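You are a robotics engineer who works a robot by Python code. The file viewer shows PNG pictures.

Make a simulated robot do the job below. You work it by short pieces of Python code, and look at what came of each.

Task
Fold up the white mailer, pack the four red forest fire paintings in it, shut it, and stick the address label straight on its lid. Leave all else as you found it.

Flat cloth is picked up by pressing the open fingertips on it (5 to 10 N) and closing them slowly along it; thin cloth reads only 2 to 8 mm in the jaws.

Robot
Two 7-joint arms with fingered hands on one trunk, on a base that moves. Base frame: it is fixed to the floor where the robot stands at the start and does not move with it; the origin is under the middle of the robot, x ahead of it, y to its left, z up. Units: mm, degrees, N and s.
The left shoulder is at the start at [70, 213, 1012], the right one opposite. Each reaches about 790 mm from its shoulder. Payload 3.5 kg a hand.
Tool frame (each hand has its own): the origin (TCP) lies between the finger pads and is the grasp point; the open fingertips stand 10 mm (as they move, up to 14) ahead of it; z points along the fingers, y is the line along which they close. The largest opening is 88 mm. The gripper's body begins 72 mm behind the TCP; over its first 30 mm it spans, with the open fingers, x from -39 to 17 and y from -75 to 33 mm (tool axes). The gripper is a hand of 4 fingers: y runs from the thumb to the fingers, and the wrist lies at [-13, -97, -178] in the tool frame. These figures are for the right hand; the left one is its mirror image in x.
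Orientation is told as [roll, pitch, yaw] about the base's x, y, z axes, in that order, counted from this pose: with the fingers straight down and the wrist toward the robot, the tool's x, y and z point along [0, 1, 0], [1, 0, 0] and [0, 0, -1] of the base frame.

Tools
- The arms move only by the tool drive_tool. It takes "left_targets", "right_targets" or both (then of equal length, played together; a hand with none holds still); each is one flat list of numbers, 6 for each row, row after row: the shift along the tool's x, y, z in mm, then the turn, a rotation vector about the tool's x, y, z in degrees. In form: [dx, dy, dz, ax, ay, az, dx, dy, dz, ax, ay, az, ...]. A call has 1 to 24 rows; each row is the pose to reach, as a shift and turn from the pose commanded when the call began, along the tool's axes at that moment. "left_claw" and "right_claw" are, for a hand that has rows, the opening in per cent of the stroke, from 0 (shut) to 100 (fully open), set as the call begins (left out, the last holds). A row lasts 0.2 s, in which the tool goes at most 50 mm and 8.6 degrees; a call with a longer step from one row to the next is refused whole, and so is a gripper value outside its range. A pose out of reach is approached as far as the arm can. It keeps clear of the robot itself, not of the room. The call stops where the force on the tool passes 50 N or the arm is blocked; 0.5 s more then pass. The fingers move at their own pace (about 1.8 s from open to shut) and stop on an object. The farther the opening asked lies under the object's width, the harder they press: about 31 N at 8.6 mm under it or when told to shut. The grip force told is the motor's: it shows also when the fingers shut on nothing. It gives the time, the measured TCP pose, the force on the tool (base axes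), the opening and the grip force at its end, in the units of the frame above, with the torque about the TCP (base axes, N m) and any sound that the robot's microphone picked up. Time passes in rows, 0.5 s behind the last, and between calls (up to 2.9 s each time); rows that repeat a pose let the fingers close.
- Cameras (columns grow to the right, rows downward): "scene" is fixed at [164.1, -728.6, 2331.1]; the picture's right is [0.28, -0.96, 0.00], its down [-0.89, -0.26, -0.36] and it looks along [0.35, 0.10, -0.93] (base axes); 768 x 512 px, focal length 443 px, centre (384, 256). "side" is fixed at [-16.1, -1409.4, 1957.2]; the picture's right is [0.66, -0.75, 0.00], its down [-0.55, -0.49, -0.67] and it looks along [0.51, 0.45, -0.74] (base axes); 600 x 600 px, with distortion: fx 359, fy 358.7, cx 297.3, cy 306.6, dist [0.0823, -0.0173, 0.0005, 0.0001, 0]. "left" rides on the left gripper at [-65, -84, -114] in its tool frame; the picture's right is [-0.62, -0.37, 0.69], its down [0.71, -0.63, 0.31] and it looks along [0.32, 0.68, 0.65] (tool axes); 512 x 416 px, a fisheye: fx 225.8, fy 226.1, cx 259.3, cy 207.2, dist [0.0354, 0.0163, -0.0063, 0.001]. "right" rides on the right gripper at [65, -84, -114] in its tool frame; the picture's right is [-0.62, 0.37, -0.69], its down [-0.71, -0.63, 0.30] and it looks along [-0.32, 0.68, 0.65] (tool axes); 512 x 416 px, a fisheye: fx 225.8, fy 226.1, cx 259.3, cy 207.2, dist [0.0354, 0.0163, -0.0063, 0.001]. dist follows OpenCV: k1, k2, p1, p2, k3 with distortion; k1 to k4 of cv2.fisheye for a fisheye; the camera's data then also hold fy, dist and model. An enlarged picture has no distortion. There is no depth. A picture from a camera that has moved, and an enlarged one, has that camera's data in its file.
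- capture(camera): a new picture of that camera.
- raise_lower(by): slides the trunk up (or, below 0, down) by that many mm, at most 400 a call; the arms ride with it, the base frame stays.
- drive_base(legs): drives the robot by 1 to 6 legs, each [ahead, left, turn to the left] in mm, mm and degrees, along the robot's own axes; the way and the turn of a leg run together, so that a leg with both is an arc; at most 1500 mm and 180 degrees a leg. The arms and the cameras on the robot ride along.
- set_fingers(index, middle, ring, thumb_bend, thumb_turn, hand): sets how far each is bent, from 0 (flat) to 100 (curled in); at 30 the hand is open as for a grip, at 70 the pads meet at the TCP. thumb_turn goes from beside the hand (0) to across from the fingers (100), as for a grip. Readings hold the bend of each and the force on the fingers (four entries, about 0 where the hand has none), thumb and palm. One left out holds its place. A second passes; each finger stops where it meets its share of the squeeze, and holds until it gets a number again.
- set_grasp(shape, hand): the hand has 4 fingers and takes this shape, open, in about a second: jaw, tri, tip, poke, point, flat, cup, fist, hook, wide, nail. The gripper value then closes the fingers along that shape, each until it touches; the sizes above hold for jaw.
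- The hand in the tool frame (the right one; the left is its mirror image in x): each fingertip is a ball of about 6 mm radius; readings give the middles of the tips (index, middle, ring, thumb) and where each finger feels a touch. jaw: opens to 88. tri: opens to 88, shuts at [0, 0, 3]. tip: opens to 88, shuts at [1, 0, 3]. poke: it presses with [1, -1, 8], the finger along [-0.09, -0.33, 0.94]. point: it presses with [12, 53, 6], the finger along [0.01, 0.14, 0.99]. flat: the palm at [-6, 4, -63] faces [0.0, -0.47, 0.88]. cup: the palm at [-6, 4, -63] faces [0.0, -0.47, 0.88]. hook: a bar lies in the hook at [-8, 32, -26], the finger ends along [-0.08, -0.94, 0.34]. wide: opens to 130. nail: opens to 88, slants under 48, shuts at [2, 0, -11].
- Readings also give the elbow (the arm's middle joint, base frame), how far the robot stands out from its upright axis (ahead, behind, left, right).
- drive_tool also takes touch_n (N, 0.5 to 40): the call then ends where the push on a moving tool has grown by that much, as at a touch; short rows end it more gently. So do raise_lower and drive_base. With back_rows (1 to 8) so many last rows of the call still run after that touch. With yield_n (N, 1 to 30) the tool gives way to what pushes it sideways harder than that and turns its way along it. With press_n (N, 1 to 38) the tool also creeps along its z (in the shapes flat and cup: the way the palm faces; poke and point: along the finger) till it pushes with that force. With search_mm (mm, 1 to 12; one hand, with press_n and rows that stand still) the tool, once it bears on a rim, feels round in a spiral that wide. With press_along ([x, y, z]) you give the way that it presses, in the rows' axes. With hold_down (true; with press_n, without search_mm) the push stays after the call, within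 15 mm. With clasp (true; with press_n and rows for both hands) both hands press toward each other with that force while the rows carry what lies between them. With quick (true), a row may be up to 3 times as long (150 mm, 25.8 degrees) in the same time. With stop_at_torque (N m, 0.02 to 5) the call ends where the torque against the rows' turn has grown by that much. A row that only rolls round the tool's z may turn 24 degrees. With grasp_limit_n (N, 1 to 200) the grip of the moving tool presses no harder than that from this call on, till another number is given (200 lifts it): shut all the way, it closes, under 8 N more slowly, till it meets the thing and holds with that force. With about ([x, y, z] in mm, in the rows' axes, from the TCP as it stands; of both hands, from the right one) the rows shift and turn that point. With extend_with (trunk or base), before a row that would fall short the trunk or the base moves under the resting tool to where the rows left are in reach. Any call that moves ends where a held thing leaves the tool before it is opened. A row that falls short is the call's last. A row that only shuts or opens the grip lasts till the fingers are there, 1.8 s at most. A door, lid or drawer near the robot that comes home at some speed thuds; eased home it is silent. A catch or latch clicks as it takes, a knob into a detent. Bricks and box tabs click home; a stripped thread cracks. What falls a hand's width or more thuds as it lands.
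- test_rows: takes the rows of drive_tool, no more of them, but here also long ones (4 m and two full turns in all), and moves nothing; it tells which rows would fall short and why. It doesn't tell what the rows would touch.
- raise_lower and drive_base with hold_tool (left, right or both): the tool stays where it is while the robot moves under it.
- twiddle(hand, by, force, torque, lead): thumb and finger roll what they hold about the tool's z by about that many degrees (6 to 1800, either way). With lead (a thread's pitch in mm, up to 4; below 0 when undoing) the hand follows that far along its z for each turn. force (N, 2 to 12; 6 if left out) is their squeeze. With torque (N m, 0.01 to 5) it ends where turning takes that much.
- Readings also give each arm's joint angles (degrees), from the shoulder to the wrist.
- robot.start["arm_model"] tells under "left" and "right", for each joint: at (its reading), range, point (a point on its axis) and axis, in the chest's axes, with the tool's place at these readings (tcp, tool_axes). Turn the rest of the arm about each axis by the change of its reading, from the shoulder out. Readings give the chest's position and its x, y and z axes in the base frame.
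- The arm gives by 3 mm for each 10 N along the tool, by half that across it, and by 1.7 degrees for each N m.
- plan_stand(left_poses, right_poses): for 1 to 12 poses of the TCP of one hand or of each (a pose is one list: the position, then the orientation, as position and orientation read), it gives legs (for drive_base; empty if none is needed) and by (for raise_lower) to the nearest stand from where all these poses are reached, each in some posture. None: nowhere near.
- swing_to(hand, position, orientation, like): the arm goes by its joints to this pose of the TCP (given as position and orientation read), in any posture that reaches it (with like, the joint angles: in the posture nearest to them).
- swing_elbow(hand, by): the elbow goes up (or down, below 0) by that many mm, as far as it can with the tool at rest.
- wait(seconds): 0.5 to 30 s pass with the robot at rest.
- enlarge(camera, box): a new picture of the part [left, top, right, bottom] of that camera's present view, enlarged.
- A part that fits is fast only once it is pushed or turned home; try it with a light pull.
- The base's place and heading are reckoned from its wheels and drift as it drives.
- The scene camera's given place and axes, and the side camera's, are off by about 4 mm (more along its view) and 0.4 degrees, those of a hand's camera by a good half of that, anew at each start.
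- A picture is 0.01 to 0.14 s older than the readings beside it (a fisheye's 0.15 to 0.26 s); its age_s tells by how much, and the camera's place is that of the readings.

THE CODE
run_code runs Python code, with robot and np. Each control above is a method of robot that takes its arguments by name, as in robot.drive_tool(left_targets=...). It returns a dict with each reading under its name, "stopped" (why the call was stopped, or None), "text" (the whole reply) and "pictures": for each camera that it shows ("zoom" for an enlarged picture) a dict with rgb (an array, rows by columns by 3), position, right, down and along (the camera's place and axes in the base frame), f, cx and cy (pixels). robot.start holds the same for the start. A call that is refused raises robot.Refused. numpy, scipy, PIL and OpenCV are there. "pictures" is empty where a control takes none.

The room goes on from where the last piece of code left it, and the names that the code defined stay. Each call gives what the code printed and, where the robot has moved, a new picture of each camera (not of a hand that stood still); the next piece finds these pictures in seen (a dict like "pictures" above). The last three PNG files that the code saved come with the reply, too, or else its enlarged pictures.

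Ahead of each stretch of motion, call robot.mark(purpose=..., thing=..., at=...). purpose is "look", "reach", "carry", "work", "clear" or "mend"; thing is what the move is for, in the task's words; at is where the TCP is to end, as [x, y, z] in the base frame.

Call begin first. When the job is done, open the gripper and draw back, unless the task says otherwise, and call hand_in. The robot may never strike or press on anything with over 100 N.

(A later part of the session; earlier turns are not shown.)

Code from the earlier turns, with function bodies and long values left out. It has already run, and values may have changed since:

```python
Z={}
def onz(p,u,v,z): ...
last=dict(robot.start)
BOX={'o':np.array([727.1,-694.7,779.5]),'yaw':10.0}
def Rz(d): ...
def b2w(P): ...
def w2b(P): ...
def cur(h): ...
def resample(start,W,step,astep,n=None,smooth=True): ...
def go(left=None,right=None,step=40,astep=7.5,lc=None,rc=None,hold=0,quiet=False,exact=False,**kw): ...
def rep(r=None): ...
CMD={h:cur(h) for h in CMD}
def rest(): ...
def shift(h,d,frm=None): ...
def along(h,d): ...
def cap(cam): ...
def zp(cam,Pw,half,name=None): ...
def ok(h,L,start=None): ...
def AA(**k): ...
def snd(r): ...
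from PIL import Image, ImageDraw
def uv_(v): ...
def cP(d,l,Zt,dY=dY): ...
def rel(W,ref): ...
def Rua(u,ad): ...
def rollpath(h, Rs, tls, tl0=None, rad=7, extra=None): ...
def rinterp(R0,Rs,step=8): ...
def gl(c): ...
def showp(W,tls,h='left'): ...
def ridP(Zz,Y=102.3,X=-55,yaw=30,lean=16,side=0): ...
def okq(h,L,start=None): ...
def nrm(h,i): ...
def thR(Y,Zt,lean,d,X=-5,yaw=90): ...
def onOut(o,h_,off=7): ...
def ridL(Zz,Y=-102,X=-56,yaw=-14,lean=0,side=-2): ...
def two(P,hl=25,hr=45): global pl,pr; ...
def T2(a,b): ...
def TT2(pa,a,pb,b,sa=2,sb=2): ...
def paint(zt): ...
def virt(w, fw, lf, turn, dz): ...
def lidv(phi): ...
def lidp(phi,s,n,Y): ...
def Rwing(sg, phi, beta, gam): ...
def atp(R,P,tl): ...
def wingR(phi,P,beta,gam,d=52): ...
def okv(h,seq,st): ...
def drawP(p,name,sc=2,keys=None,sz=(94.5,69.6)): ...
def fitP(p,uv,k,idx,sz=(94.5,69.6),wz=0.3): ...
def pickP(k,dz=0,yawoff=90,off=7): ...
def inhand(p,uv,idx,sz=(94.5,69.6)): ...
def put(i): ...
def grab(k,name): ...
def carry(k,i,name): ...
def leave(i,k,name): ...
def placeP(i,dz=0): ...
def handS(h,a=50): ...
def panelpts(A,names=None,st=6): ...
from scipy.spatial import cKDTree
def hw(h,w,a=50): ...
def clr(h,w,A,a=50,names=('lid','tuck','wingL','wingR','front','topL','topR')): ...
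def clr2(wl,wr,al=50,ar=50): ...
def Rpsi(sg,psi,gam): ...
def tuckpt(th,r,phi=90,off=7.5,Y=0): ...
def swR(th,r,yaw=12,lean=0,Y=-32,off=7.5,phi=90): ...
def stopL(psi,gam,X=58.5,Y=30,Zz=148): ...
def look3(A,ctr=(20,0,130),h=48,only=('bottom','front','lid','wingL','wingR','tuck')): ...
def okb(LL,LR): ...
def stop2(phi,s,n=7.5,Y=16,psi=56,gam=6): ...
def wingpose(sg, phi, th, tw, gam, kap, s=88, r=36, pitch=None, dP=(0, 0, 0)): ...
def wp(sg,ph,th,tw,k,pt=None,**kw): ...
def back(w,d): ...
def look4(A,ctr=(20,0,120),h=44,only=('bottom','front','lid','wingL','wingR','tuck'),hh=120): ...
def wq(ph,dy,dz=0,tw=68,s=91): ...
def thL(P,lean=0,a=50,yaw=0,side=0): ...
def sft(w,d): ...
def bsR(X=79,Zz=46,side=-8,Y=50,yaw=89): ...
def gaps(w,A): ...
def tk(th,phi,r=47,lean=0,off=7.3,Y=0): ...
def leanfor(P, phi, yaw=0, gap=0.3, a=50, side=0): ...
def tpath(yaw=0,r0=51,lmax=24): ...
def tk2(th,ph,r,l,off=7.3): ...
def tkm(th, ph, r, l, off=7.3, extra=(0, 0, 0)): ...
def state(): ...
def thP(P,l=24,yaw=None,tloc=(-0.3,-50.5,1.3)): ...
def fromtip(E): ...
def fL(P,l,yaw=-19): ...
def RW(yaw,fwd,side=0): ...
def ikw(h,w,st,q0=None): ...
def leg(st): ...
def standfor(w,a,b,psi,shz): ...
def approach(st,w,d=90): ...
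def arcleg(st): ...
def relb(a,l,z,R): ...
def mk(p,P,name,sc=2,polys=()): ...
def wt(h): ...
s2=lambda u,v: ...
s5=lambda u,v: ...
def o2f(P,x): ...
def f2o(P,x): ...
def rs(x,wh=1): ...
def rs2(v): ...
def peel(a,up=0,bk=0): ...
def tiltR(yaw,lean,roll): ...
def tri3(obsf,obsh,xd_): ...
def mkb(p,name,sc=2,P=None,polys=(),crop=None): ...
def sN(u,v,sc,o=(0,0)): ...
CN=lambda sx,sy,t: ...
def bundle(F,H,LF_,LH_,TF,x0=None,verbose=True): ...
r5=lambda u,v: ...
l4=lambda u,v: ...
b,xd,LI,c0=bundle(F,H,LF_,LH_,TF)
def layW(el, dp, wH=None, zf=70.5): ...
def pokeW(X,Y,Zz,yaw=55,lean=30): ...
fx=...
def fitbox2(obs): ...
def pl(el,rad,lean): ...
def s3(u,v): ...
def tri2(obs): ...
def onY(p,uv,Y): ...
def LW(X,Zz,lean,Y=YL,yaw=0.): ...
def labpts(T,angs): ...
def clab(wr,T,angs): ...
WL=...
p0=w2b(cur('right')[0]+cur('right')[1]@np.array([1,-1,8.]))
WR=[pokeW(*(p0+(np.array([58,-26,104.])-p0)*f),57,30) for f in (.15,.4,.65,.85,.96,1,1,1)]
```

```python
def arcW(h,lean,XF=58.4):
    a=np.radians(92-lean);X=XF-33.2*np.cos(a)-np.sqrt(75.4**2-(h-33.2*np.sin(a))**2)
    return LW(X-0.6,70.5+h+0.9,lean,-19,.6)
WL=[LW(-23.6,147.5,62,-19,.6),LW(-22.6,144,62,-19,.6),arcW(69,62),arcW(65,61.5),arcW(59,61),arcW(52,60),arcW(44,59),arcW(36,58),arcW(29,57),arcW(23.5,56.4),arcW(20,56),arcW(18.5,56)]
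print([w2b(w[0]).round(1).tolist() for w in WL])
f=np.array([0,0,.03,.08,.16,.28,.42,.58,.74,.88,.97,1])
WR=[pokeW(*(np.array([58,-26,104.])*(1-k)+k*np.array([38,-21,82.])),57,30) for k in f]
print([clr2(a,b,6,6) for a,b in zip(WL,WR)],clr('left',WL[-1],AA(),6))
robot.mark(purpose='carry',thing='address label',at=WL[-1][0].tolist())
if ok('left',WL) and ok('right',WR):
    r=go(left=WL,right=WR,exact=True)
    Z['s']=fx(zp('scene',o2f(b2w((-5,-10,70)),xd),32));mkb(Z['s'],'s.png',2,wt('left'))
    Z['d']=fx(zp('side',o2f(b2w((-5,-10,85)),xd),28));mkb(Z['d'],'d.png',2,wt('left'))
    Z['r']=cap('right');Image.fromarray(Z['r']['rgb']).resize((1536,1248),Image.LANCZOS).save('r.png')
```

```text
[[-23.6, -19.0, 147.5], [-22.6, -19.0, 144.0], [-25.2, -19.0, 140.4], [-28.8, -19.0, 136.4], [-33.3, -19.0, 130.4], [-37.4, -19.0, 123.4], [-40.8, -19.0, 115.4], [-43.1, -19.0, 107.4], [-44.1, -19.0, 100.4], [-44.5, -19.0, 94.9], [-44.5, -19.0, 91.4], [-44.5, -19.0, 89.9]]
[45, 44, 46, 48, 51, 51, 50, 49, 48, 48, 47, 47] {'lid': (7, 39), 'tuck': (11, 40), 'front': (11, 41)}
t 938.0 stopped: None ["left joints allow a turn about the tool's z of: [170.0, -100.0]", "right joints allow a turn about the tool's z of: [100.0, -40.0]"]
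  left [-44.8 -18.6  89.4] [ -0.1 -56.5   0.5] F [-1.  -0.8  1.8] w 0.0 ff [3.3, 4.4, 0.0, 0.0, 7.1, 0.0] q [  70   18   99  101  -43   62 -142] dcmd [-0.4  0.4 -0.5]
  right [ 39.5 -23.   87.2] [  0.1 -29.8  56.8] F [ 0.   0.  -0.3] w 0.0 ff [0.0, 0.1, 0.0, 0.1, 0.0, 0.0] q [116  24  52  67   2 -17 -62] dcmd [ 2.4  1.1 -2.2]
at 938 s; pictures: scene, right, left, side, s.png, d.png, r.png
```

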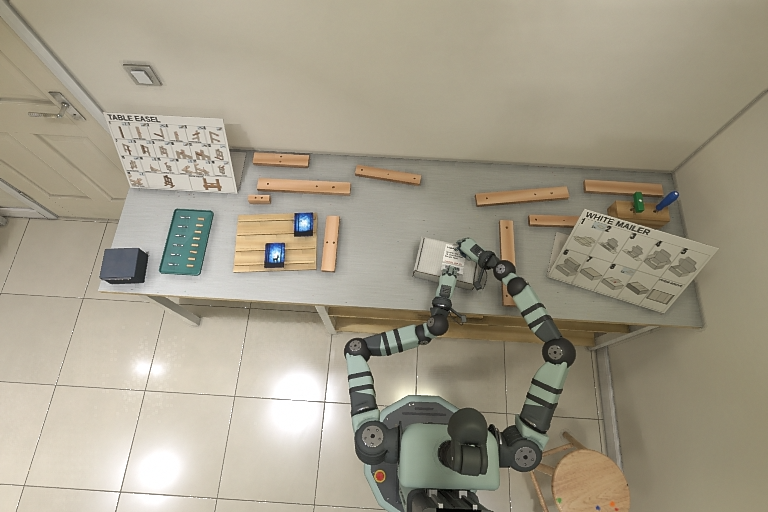

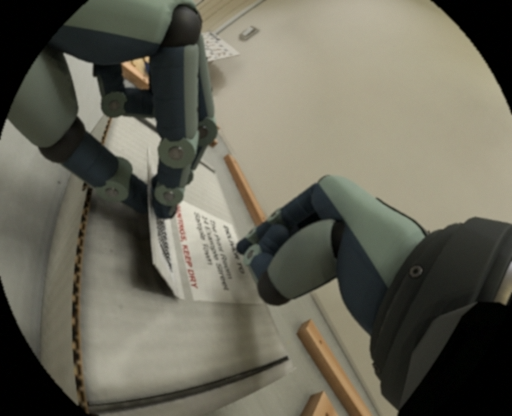

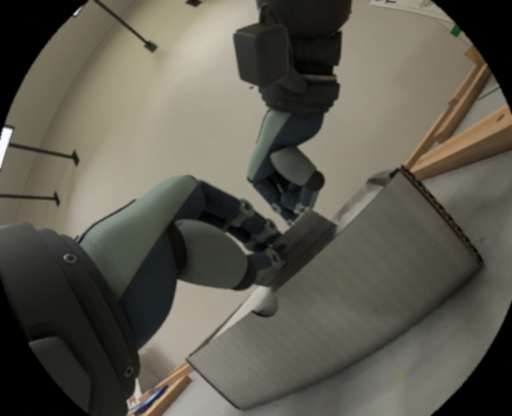

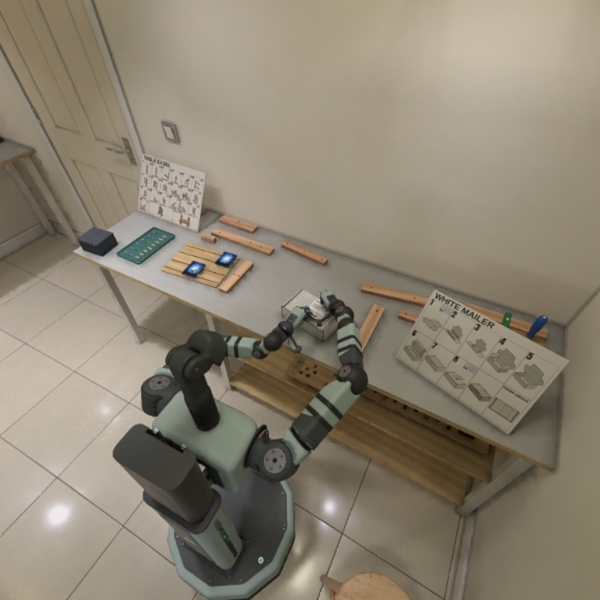

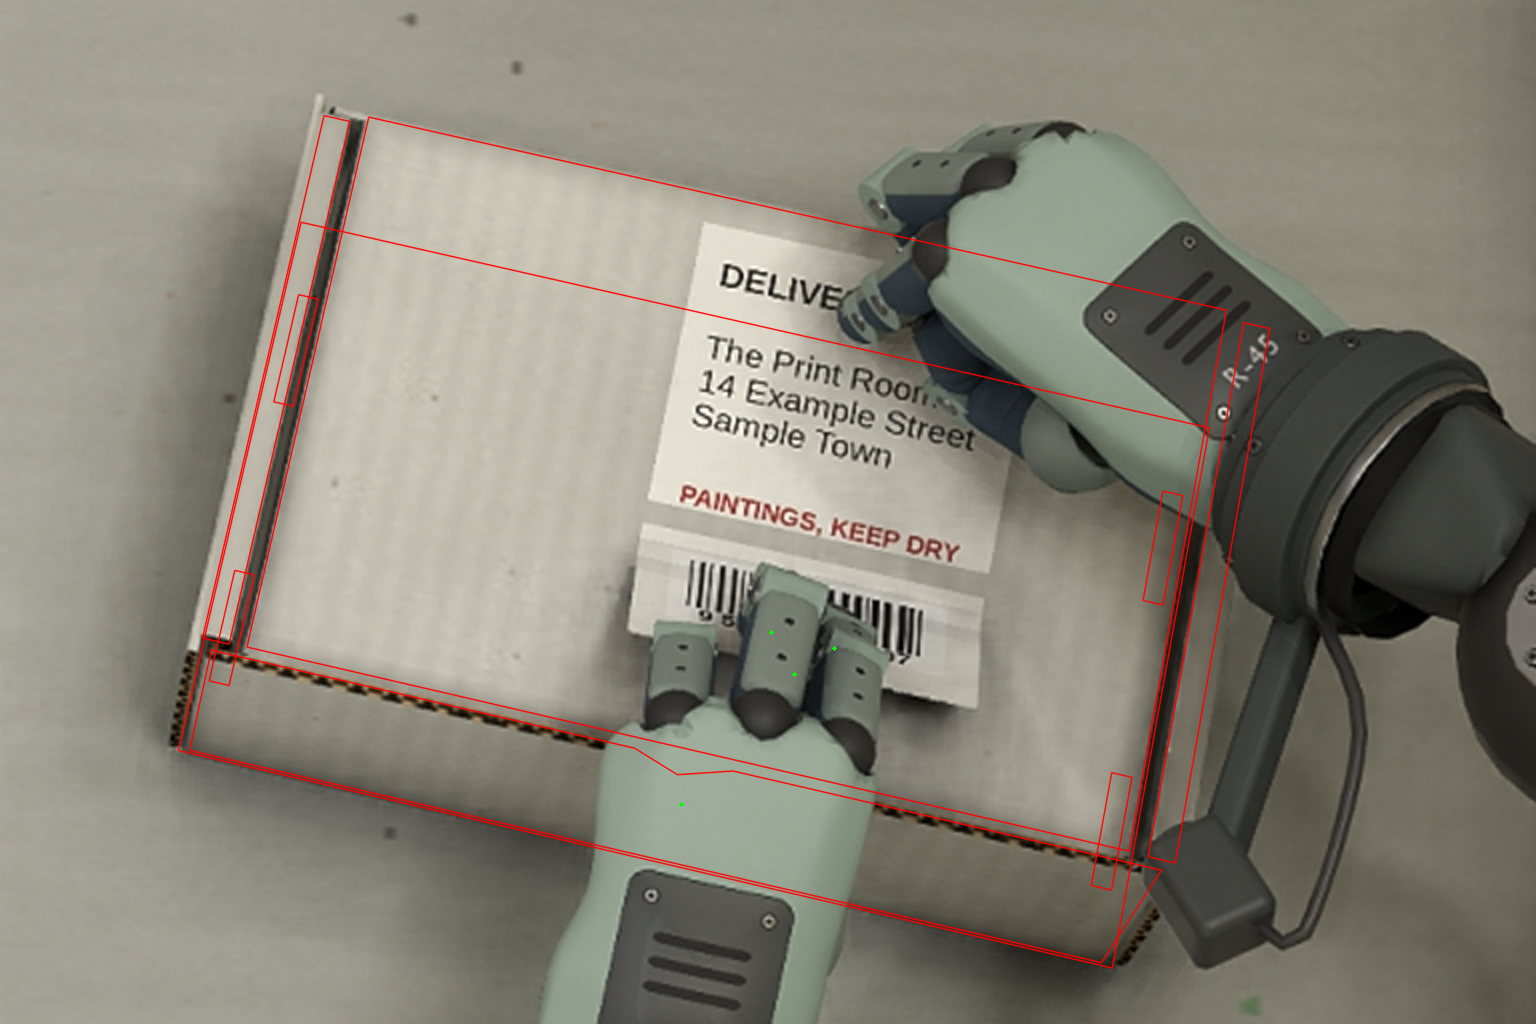

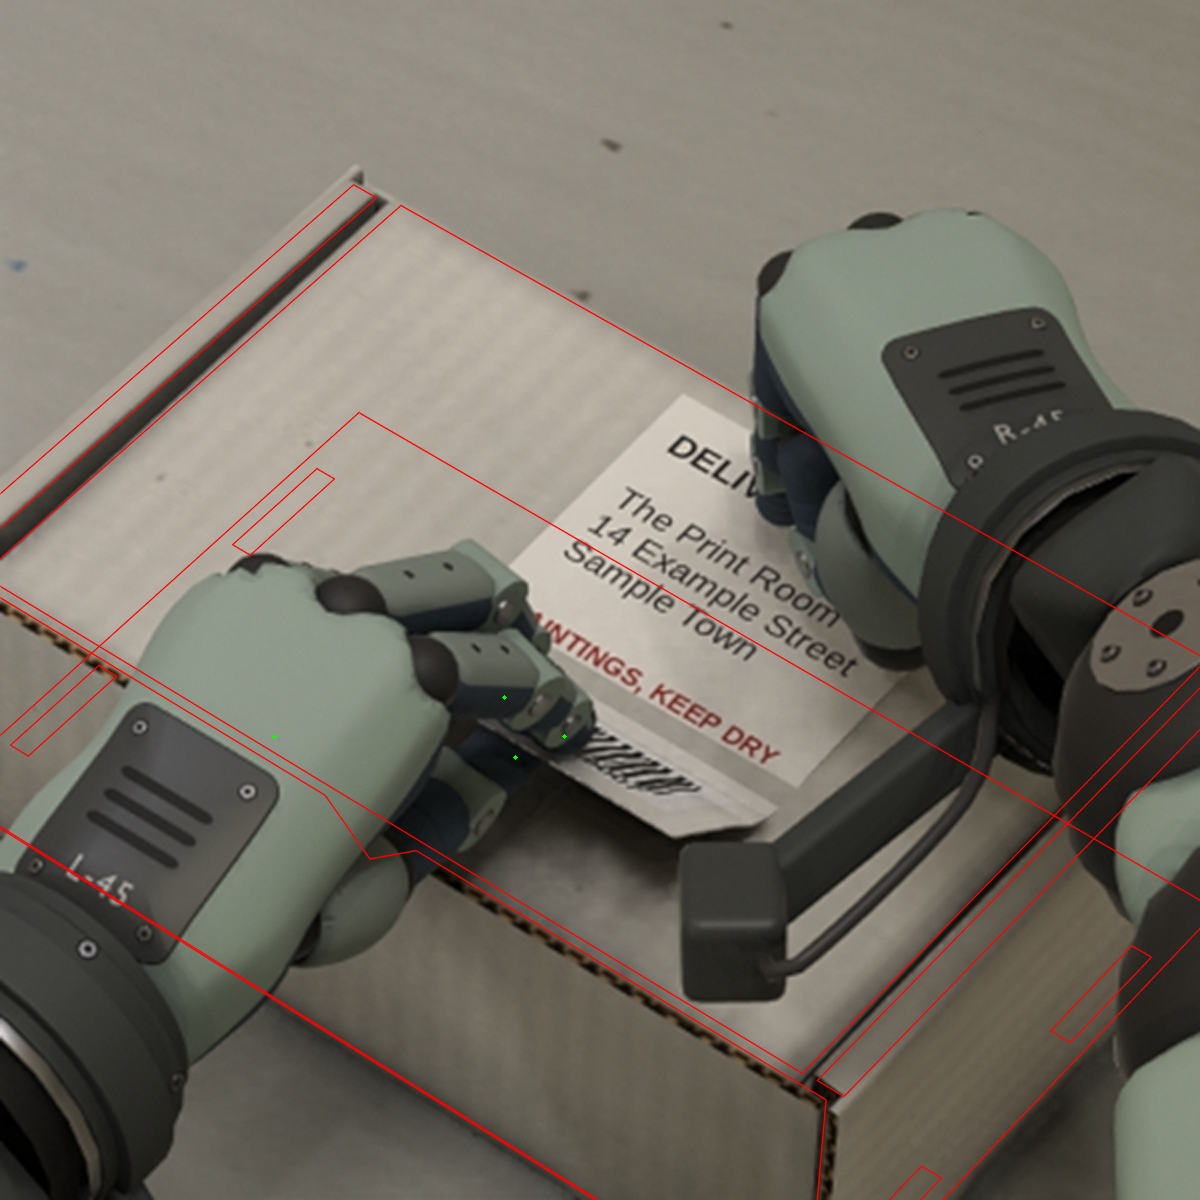

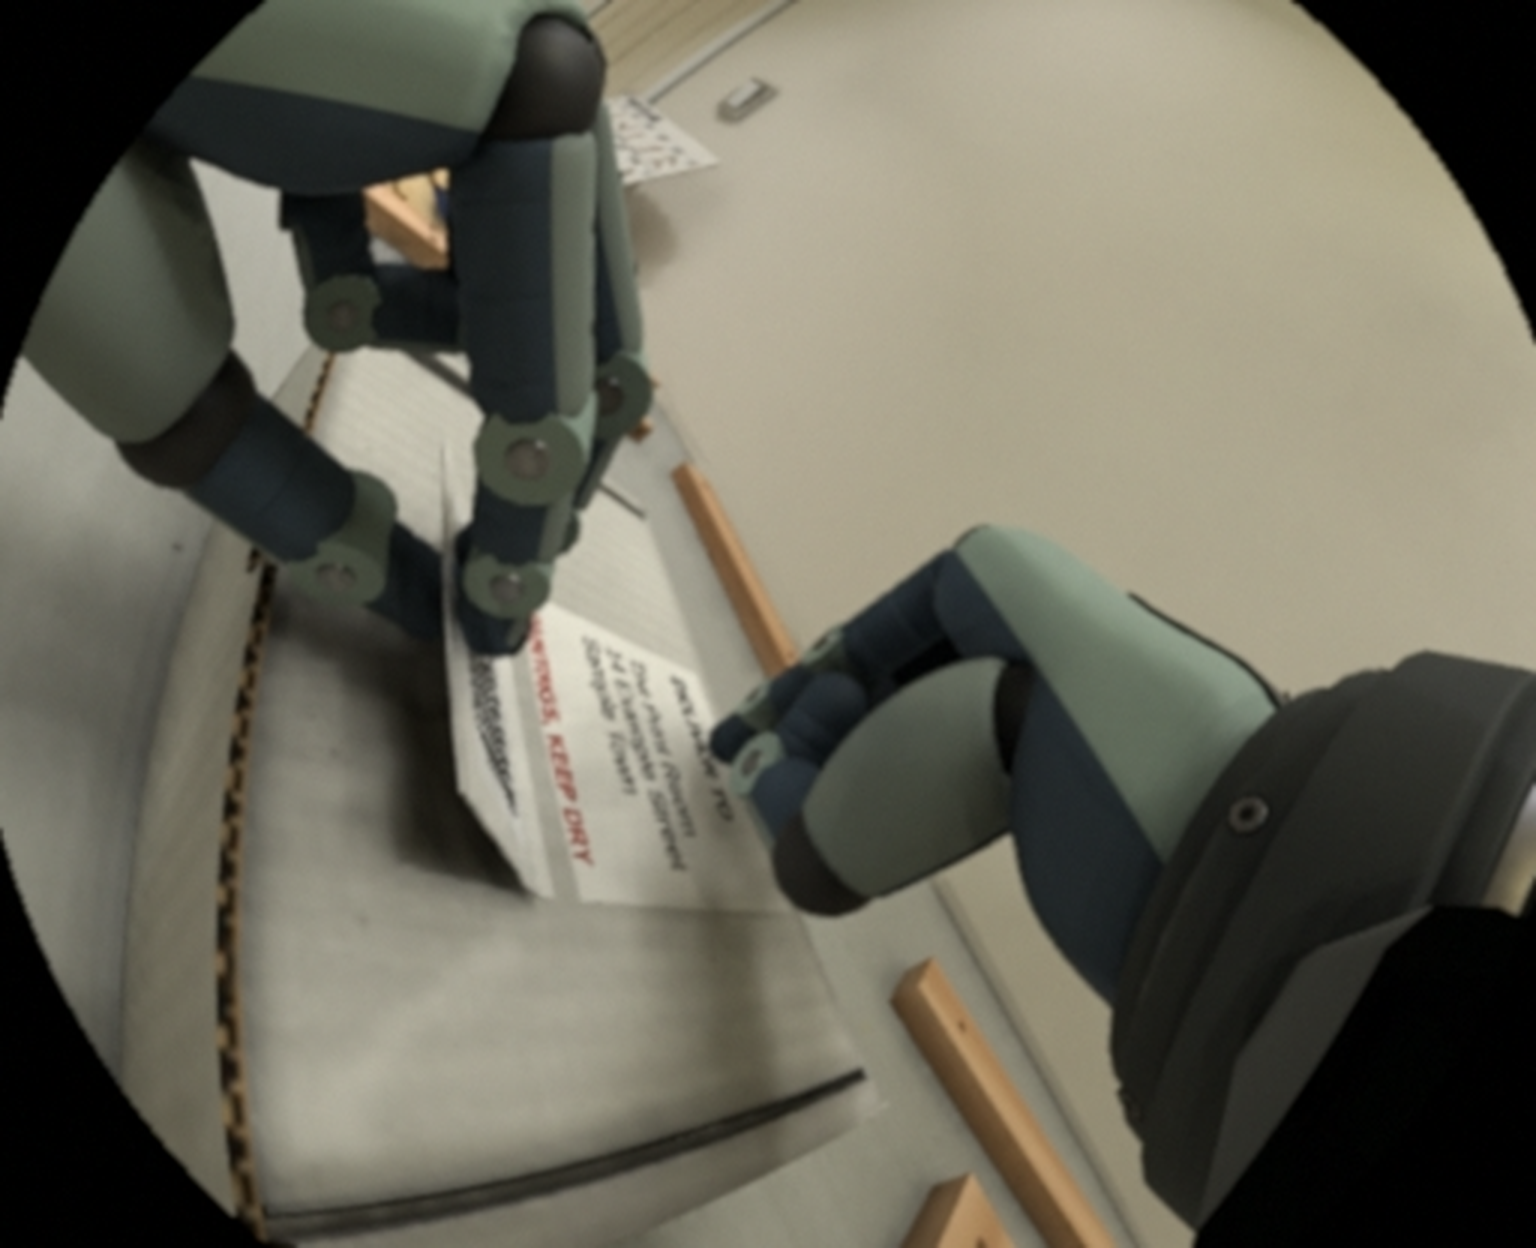

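```python
zl=lambda X:BOX['o'][2]+69+X*0.025
def onlid(p,u,v):
    P=w2b(onz(p,*s2(u,v),zl(0)));return w2b(onz(p,*s2(u,v),zl(P[0])))
A_=onlid(Z['s'],704,222);B_=onlid(Z['s'],649,497);C_=onlid(Z['s'],990,572);D_=onlid(Z['s'],1011,461)
print(A_.round(1),B_.round(1),C_.round(1),D_.round(1))
ang=lambda a,b:np.degrees(np.arctan2(*(a-b)[[1,0]]))
print('left edge',ang(A_,B_),'right edge',ang(D_,C_))
L0=onlid(Z['s'],332,110);print('lid back-left',L0.round(1),'front-left',onlid(Z['s'],215,652).round(1),'front edge',onlid(Z['s'],600,740).round(1),onlid(Z['s'],1130,860).round(1),'back edge',onlid(Z['s'],840,222).round(1))
print('near corners',w2b(tri2([(Z['s'],s2(977,708)),(Z['d'],s2(672,835))])).round(1),onlid(Z['s'],983,598).round(1),onlid(Z['s'],643,523).round(1))
Z['z']=fx(zp('scene',o2f(b2w((-5,-10,70)),xd),32));Image.fromarray(Z['z']['rgb']).resize((1536,1024),Image.LANCZOS).save('z.png')
```

```text
[59.1 19.6 70.5] [-7.7 18.9 68.8] [ -7.  -57.2  68.8] [ 19.5 -57.1  69.5]
left edge 0.582485841260937 right edge 0.2119211632577608
lid back-left [ 65.8 105.9  70.7] front-left [-65.5 104.1  67.3] front edge [-65.2  18.4  67.4] [-64.6 -98.3  67.4] back edge [ 66.3 -10.   70.7]
near corners [-48.6 -57.   92.5] [-13.3 -56.8  68.7] [-14.   19.   68.6]
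at 938 s; pictures: z.png
```

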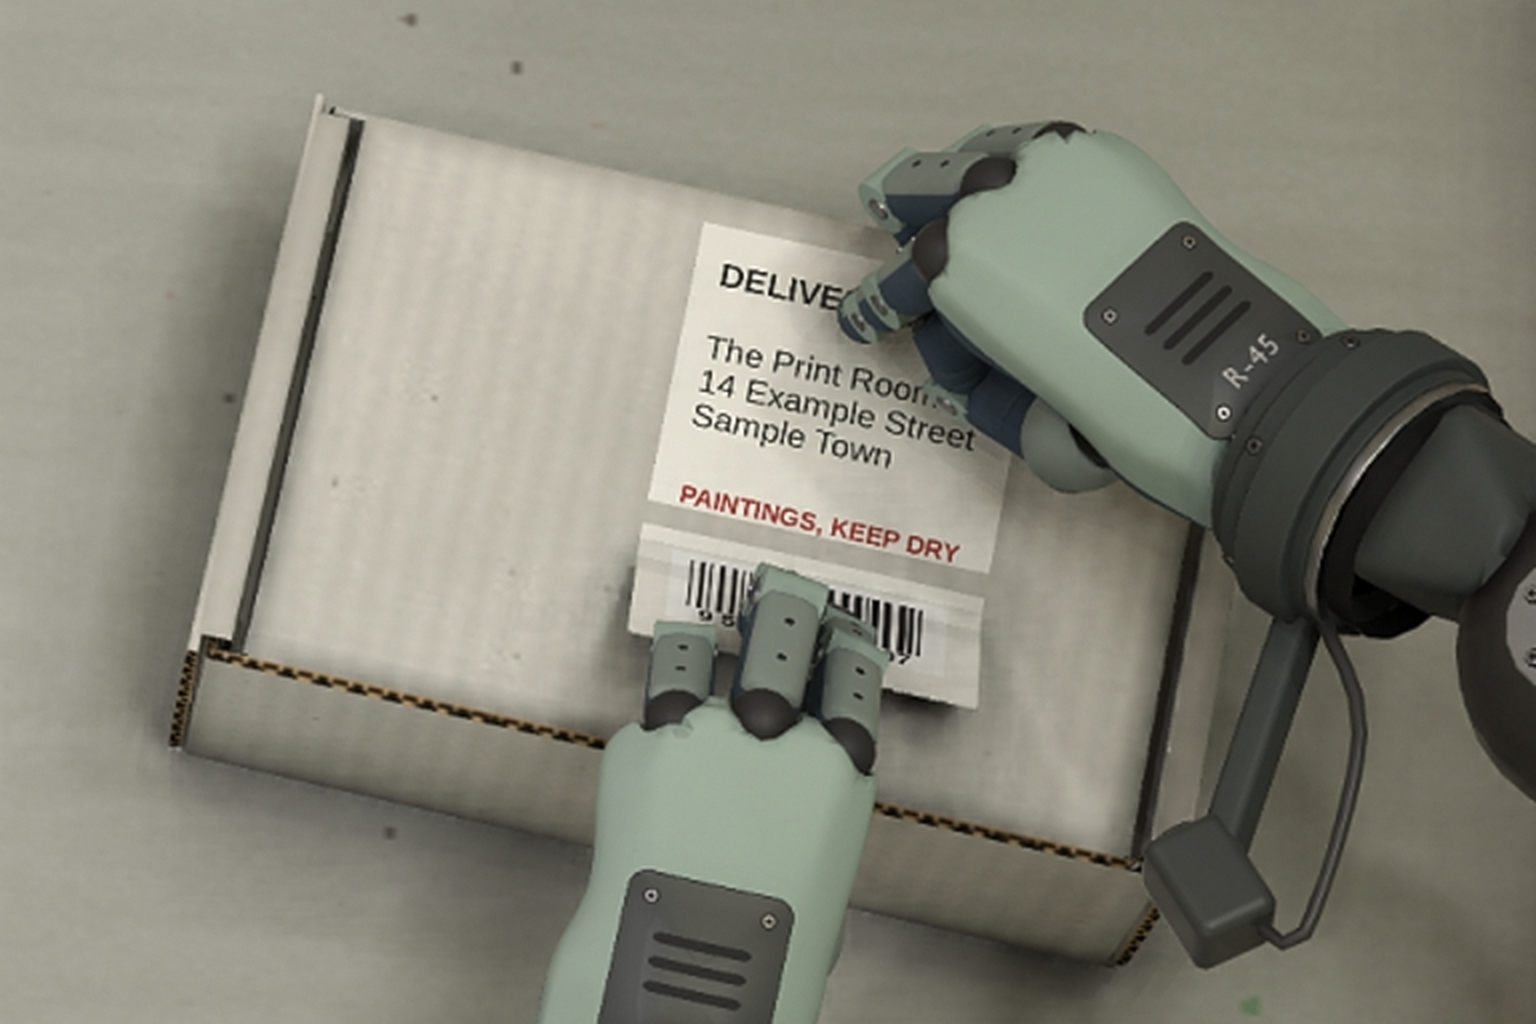

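```python
rest()
def rtip(w=None):
    w=w or cur('right');return w2b(w[0]+w[1]@np.array([1,-1,8.]))
t0=rtip();print(t0)
robot.mark(purpose='work',thing='address label',at=shift('right',np.array([42,-19,70])-t0)[0].tolist())
d=np.array([42,-19,71.5])-t0
go(right=[shift('right',d*f) for f in (.55,.9,1)],exact=True,quiet=True)
r=go(right=[CMD['right']]*5,exact=True,press_n=8,hold_down=True,press_along=along('right',[0,0,-1]))
print(rtip(),last['right_touch'])
```

```text
[ 39.8 -18.9  78.9]
t 940.2 stopped: None ["right joints allow a turn about the tool's z of: [100.0, -40.0]"]
  left [-44.9 -18.7  89.2] [ -0.1 -56.5   0.5] F [ 0.1  0.6 -0.2] w 0.0 ff [3.1, 4.1, 0.0, 0.1, 7.2, 0.1] q [  70   18   99  101  -43   62 -142] dcmd [-1.6 -1.   0. ]
  right [ 39.  -23.4  76.8] [ -0.1 -30.2  56.9] F [-1.1 -1.7  7.9] w 0.0 ff [7.6, 0.1, 0.1, 0.0, 0.0, 0.0] q [115  24  52  66   1 -17 -62] dcmd [0. 0. 0.]
[ 39.9 -20.2  69.4] [[3.7, 2.1, 7.7], None, None, None]
at 940 s; pictures: scene, right, side
```

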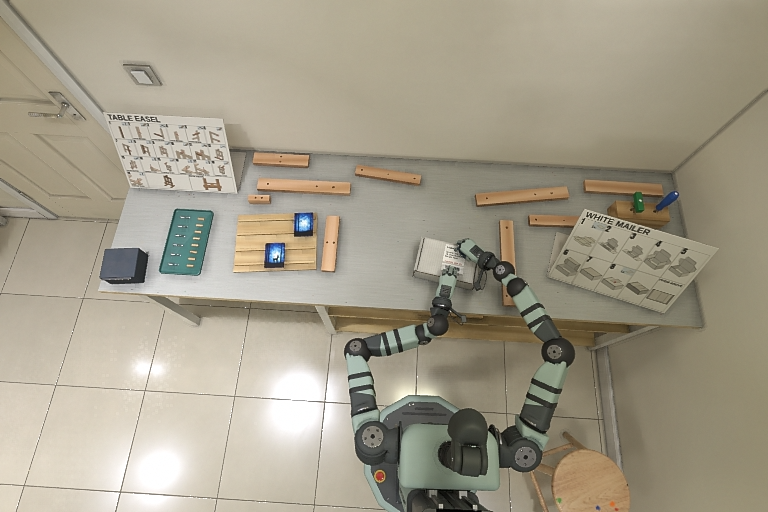

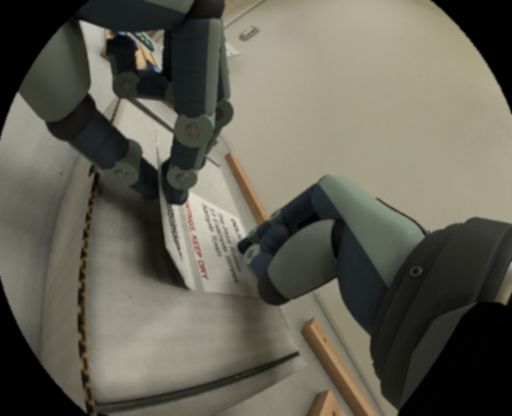

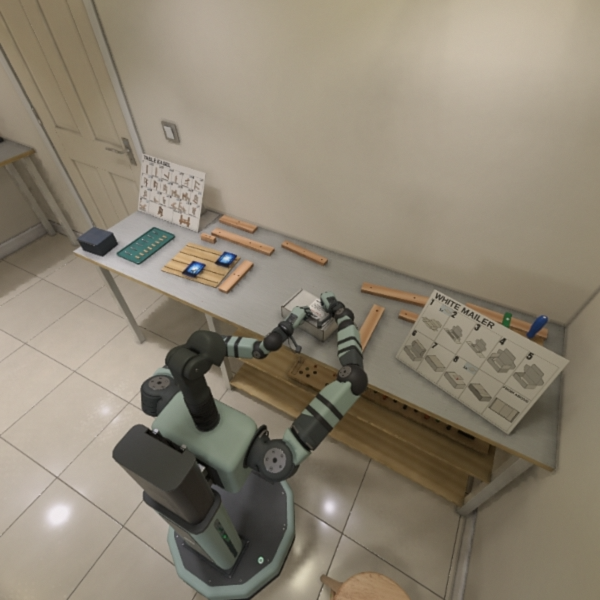

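```python
def dab(dx,dy,N=8,dz=0.,up=7.,rows=5,hold_down=True):
    # hop from one pressed spot to the next
    L=np.hypot(dx,dy);n=max(4,int(np.ceil(L/14))+2)
    s=np.arange(1,n+1)/n;f=np.clip((s-0.5/n)/(1-1./n),0,1);f=f*f*(3-2*f)
    z=np.minimum(up,np.minimum(up*np.arange(1,n+1)/1.4,3.2+dz+(up-3.2)*np.arange(n-1,-1,-1)/1.5))
    W=[shift('right',[dx*a,dy*a,b]) for a,b in zip(f,z)]
    r=go(right=W,exact=True,quiet=True)
    if r['stopped']: rep(r);return r
    kw=dict(hold_down=True) if hold_down else {}
    r=go(right=[CMD['right']]*rows,exact=True,press_n=N,press_along=along('right',[0,0,-1]),quiet=True,**kw)
    print('tip',rtip().round(1),'F',(np.array(last['right_contact_force'])@Rz(BOX['yaw'])).round(1),'ff',last['right_finger forces'],r['stopped'],snd(r));return r
print(clr2(cur('left'),shift('right',[-37,1,0]),18,6))
robot.mark(purpose='work',thing='address label',at=shift('right',[-37,1,-1])[0].tolist())
r=dab(-37,1,8,dz=-1.);rep()
Z['s']=fx(zp('scene',o2f(b2w((-5,-10,70)),xd),32));mkb(Z['s'],'s.png',2,wt('left'))
Z['r']=cap('right');Image.fromarray(Z['r']['rgb']).resize((1536,1248),Image.LANCZOS).save('r.png')
```

```text
13
tip [  4.5 -19.5  68.2] F [ 1.7 -0.6  8.2] ff [7.9, 0.0, 0.0, 0.1, 0.0, 0.1] None []
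t 942.7 stopped: None ["right joints allow a turn about the tool's z of: [110.0, -60.0]"]
  left [-44.8 -18.7  89.2] [ -0.1 -56.5   0.5] F [0.  0.8 1.6] w 0.0 ff [3.3, 4.3, 0.0, 0.1, 7.3, 0.0] q [  70   18   99  101  -43   62 -142] dcmd [-1.5 -1.   0. ]
  right [  3.6 -22.7  75.6] [ -0.2 -30.   56.9] F [ 1.7 -0.6  8.2] w 0.0 ff [7.9, 0.0, 0.0, 0.1, 0.0, 0.1] q [119  28  50  80   2  -9 -62] dcmd [0. 0. 0.]
at 943 s; pictures: scene, right, side, s.png, r.png
```

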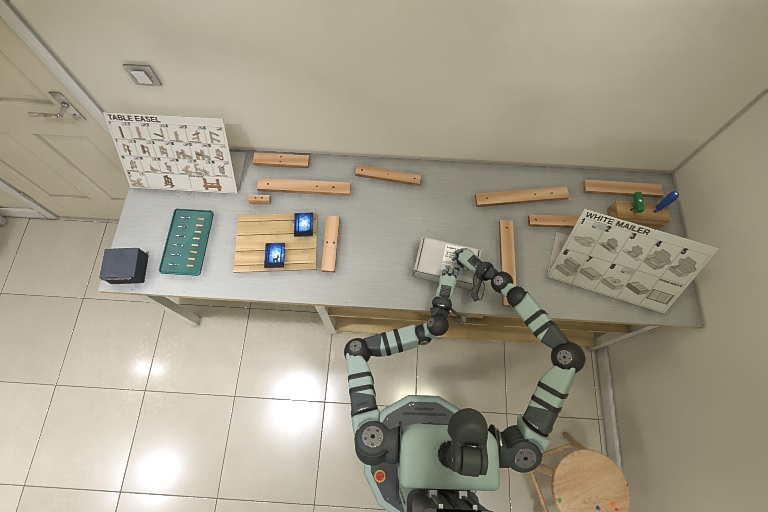

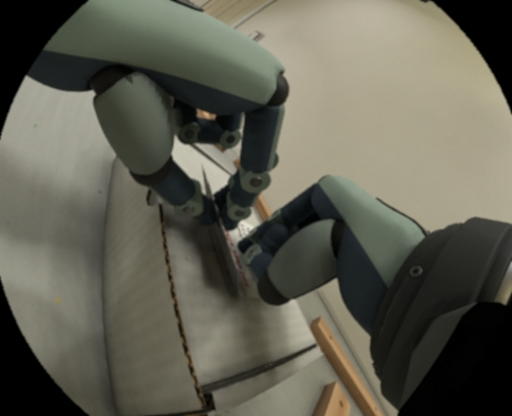

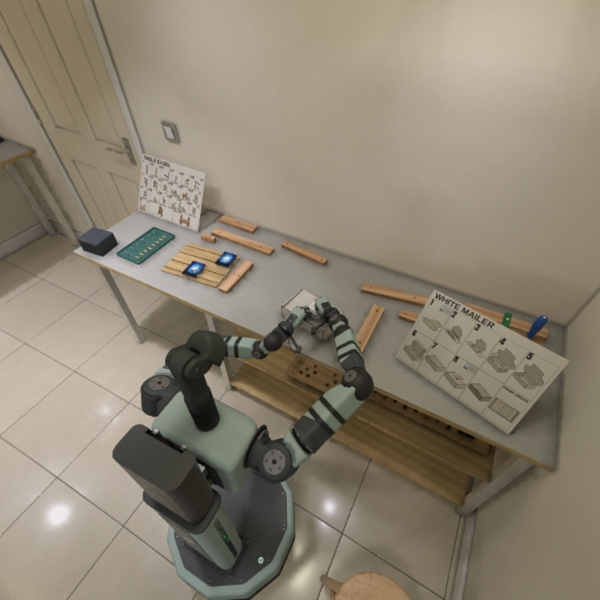

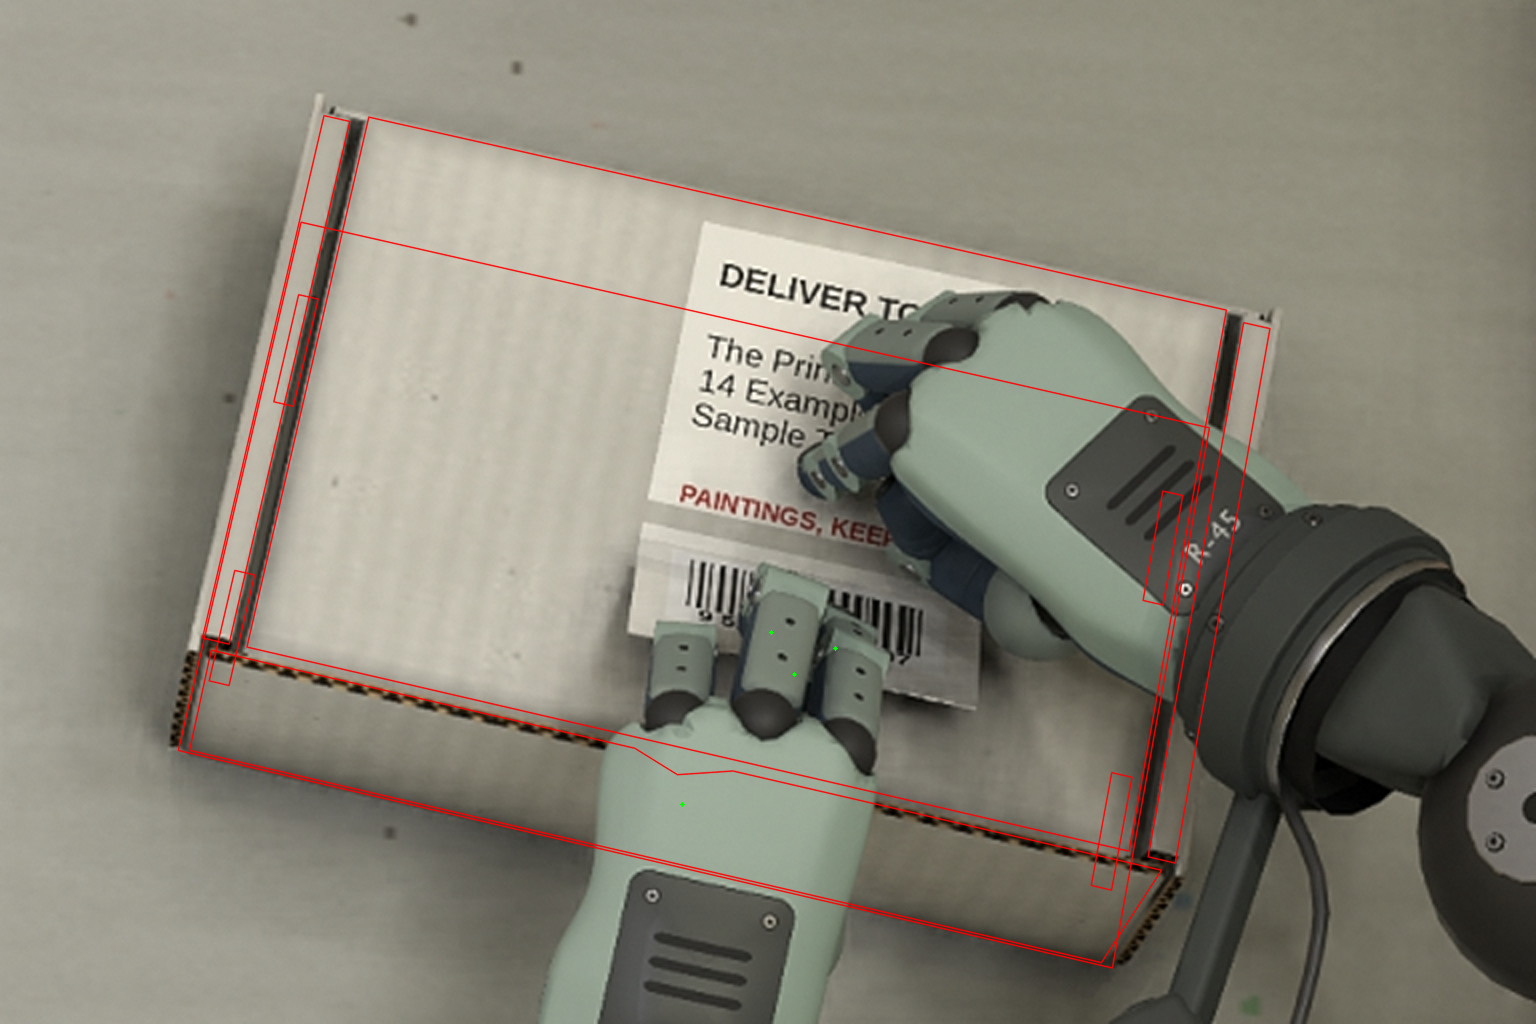

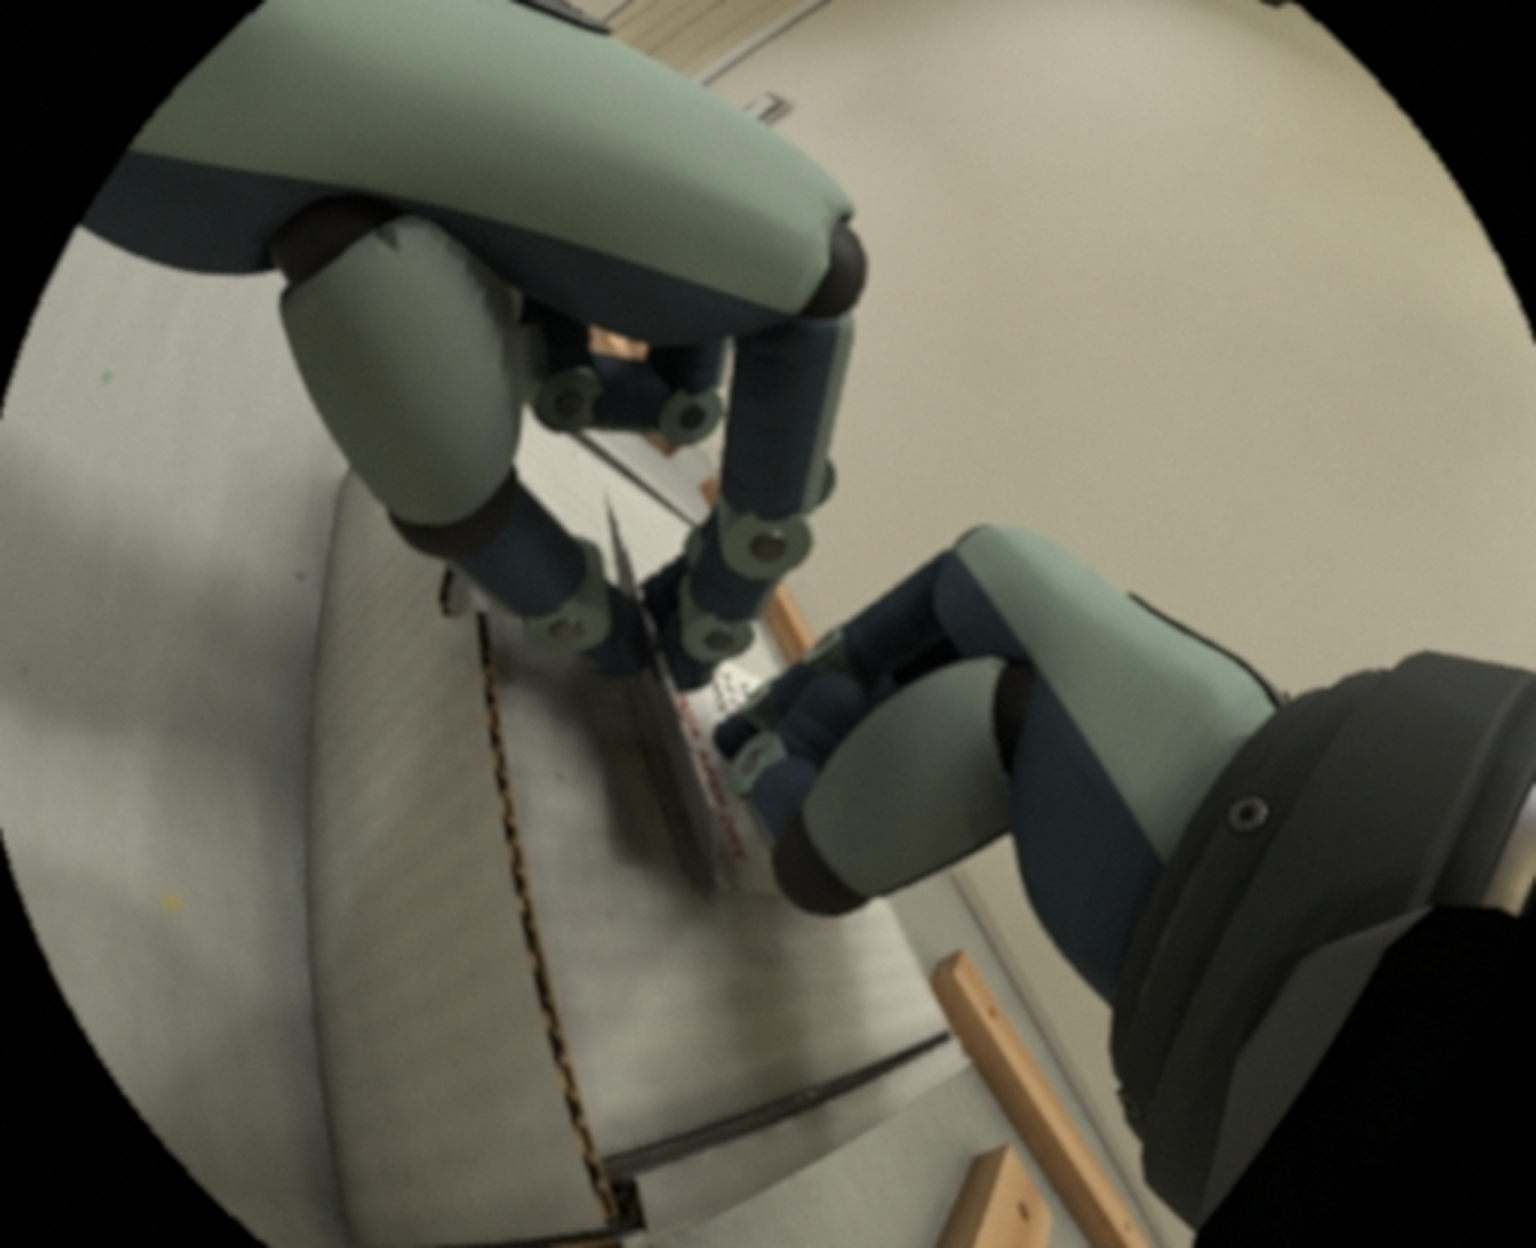

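```python
p,Rl=CMD['left'];yy=Rl[:,1]
W=[(p+yy*k,Rl) for k in (0,1.5,3.5,5,5,5)]
print(clr('left',W[-1],AA(),16.5),clr2(W[-1],cur('right'),16.5,6))
robot.mark(purpose='clear',thing='address label',at=W[-1][0].tolist())
r=go(left=W,exact=True,lc=24)
print(last['left_fingertips'],last['left_bend'],last['left_touch'],last['left_gripper_force'])
Z['s']=fx(zp('scene',o2f(b2w((-5,-10,70)),xd),32));mkb(Z['s'],'s.png',2,wt('left'))
Z['d']=fx(zp('side',o2f(b2w((-25,-10,85)),xd),22));mkb(Z['d'],'d.png',2,wt('left'))
Z['r']=cap('right');Image.fromarray(Z['r']['rgb']).resize((1536,1248),Image.LANCZOS).save('r.png')
```

```text
{'lid': (2, 39), 'tuck': (7, 40), 'front': (8, 41)} 13
t 945.4 stopped: None ["left joints allow a turn about the tool's z of: [170.0, -100.0]"]
  left [-41.4 -19.5  92.7] [  0.  -56.3   0.4] F [-1.2  0.5  1.3] w 22.0 ff [0.0, 0.0, 0.0, 0.1, 1.6, 0.1] q [  70   18  100  101  -41   62 -141] dcmd [-0.9 -1.8 -0.7]
  right [  3.5 -21.8  76. ] [ -0.2 -30.1  56.9] F [1.1 0.8 8. ] w 0.0 ff [8.0, 0.1, 0.0, 0.1, 0.0, 0.0] q [119  28  50  79   2  -9 -62] dcmd [-0.2  0.8  0.4]
[[-6.3, 15.6, 2.6], [7.2, 16.1, 3.4], [21.3, -5.9, -46.8], [-0.2, -19.9, 2.5]] [61.0, 61.0, 95.0, 60.0, 100.0] [None, None, None, [-3.0, -22.9, 11.1]] 0.0
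at 945 s; pictures: scene, left, side, s.png, d.png, r.png
```

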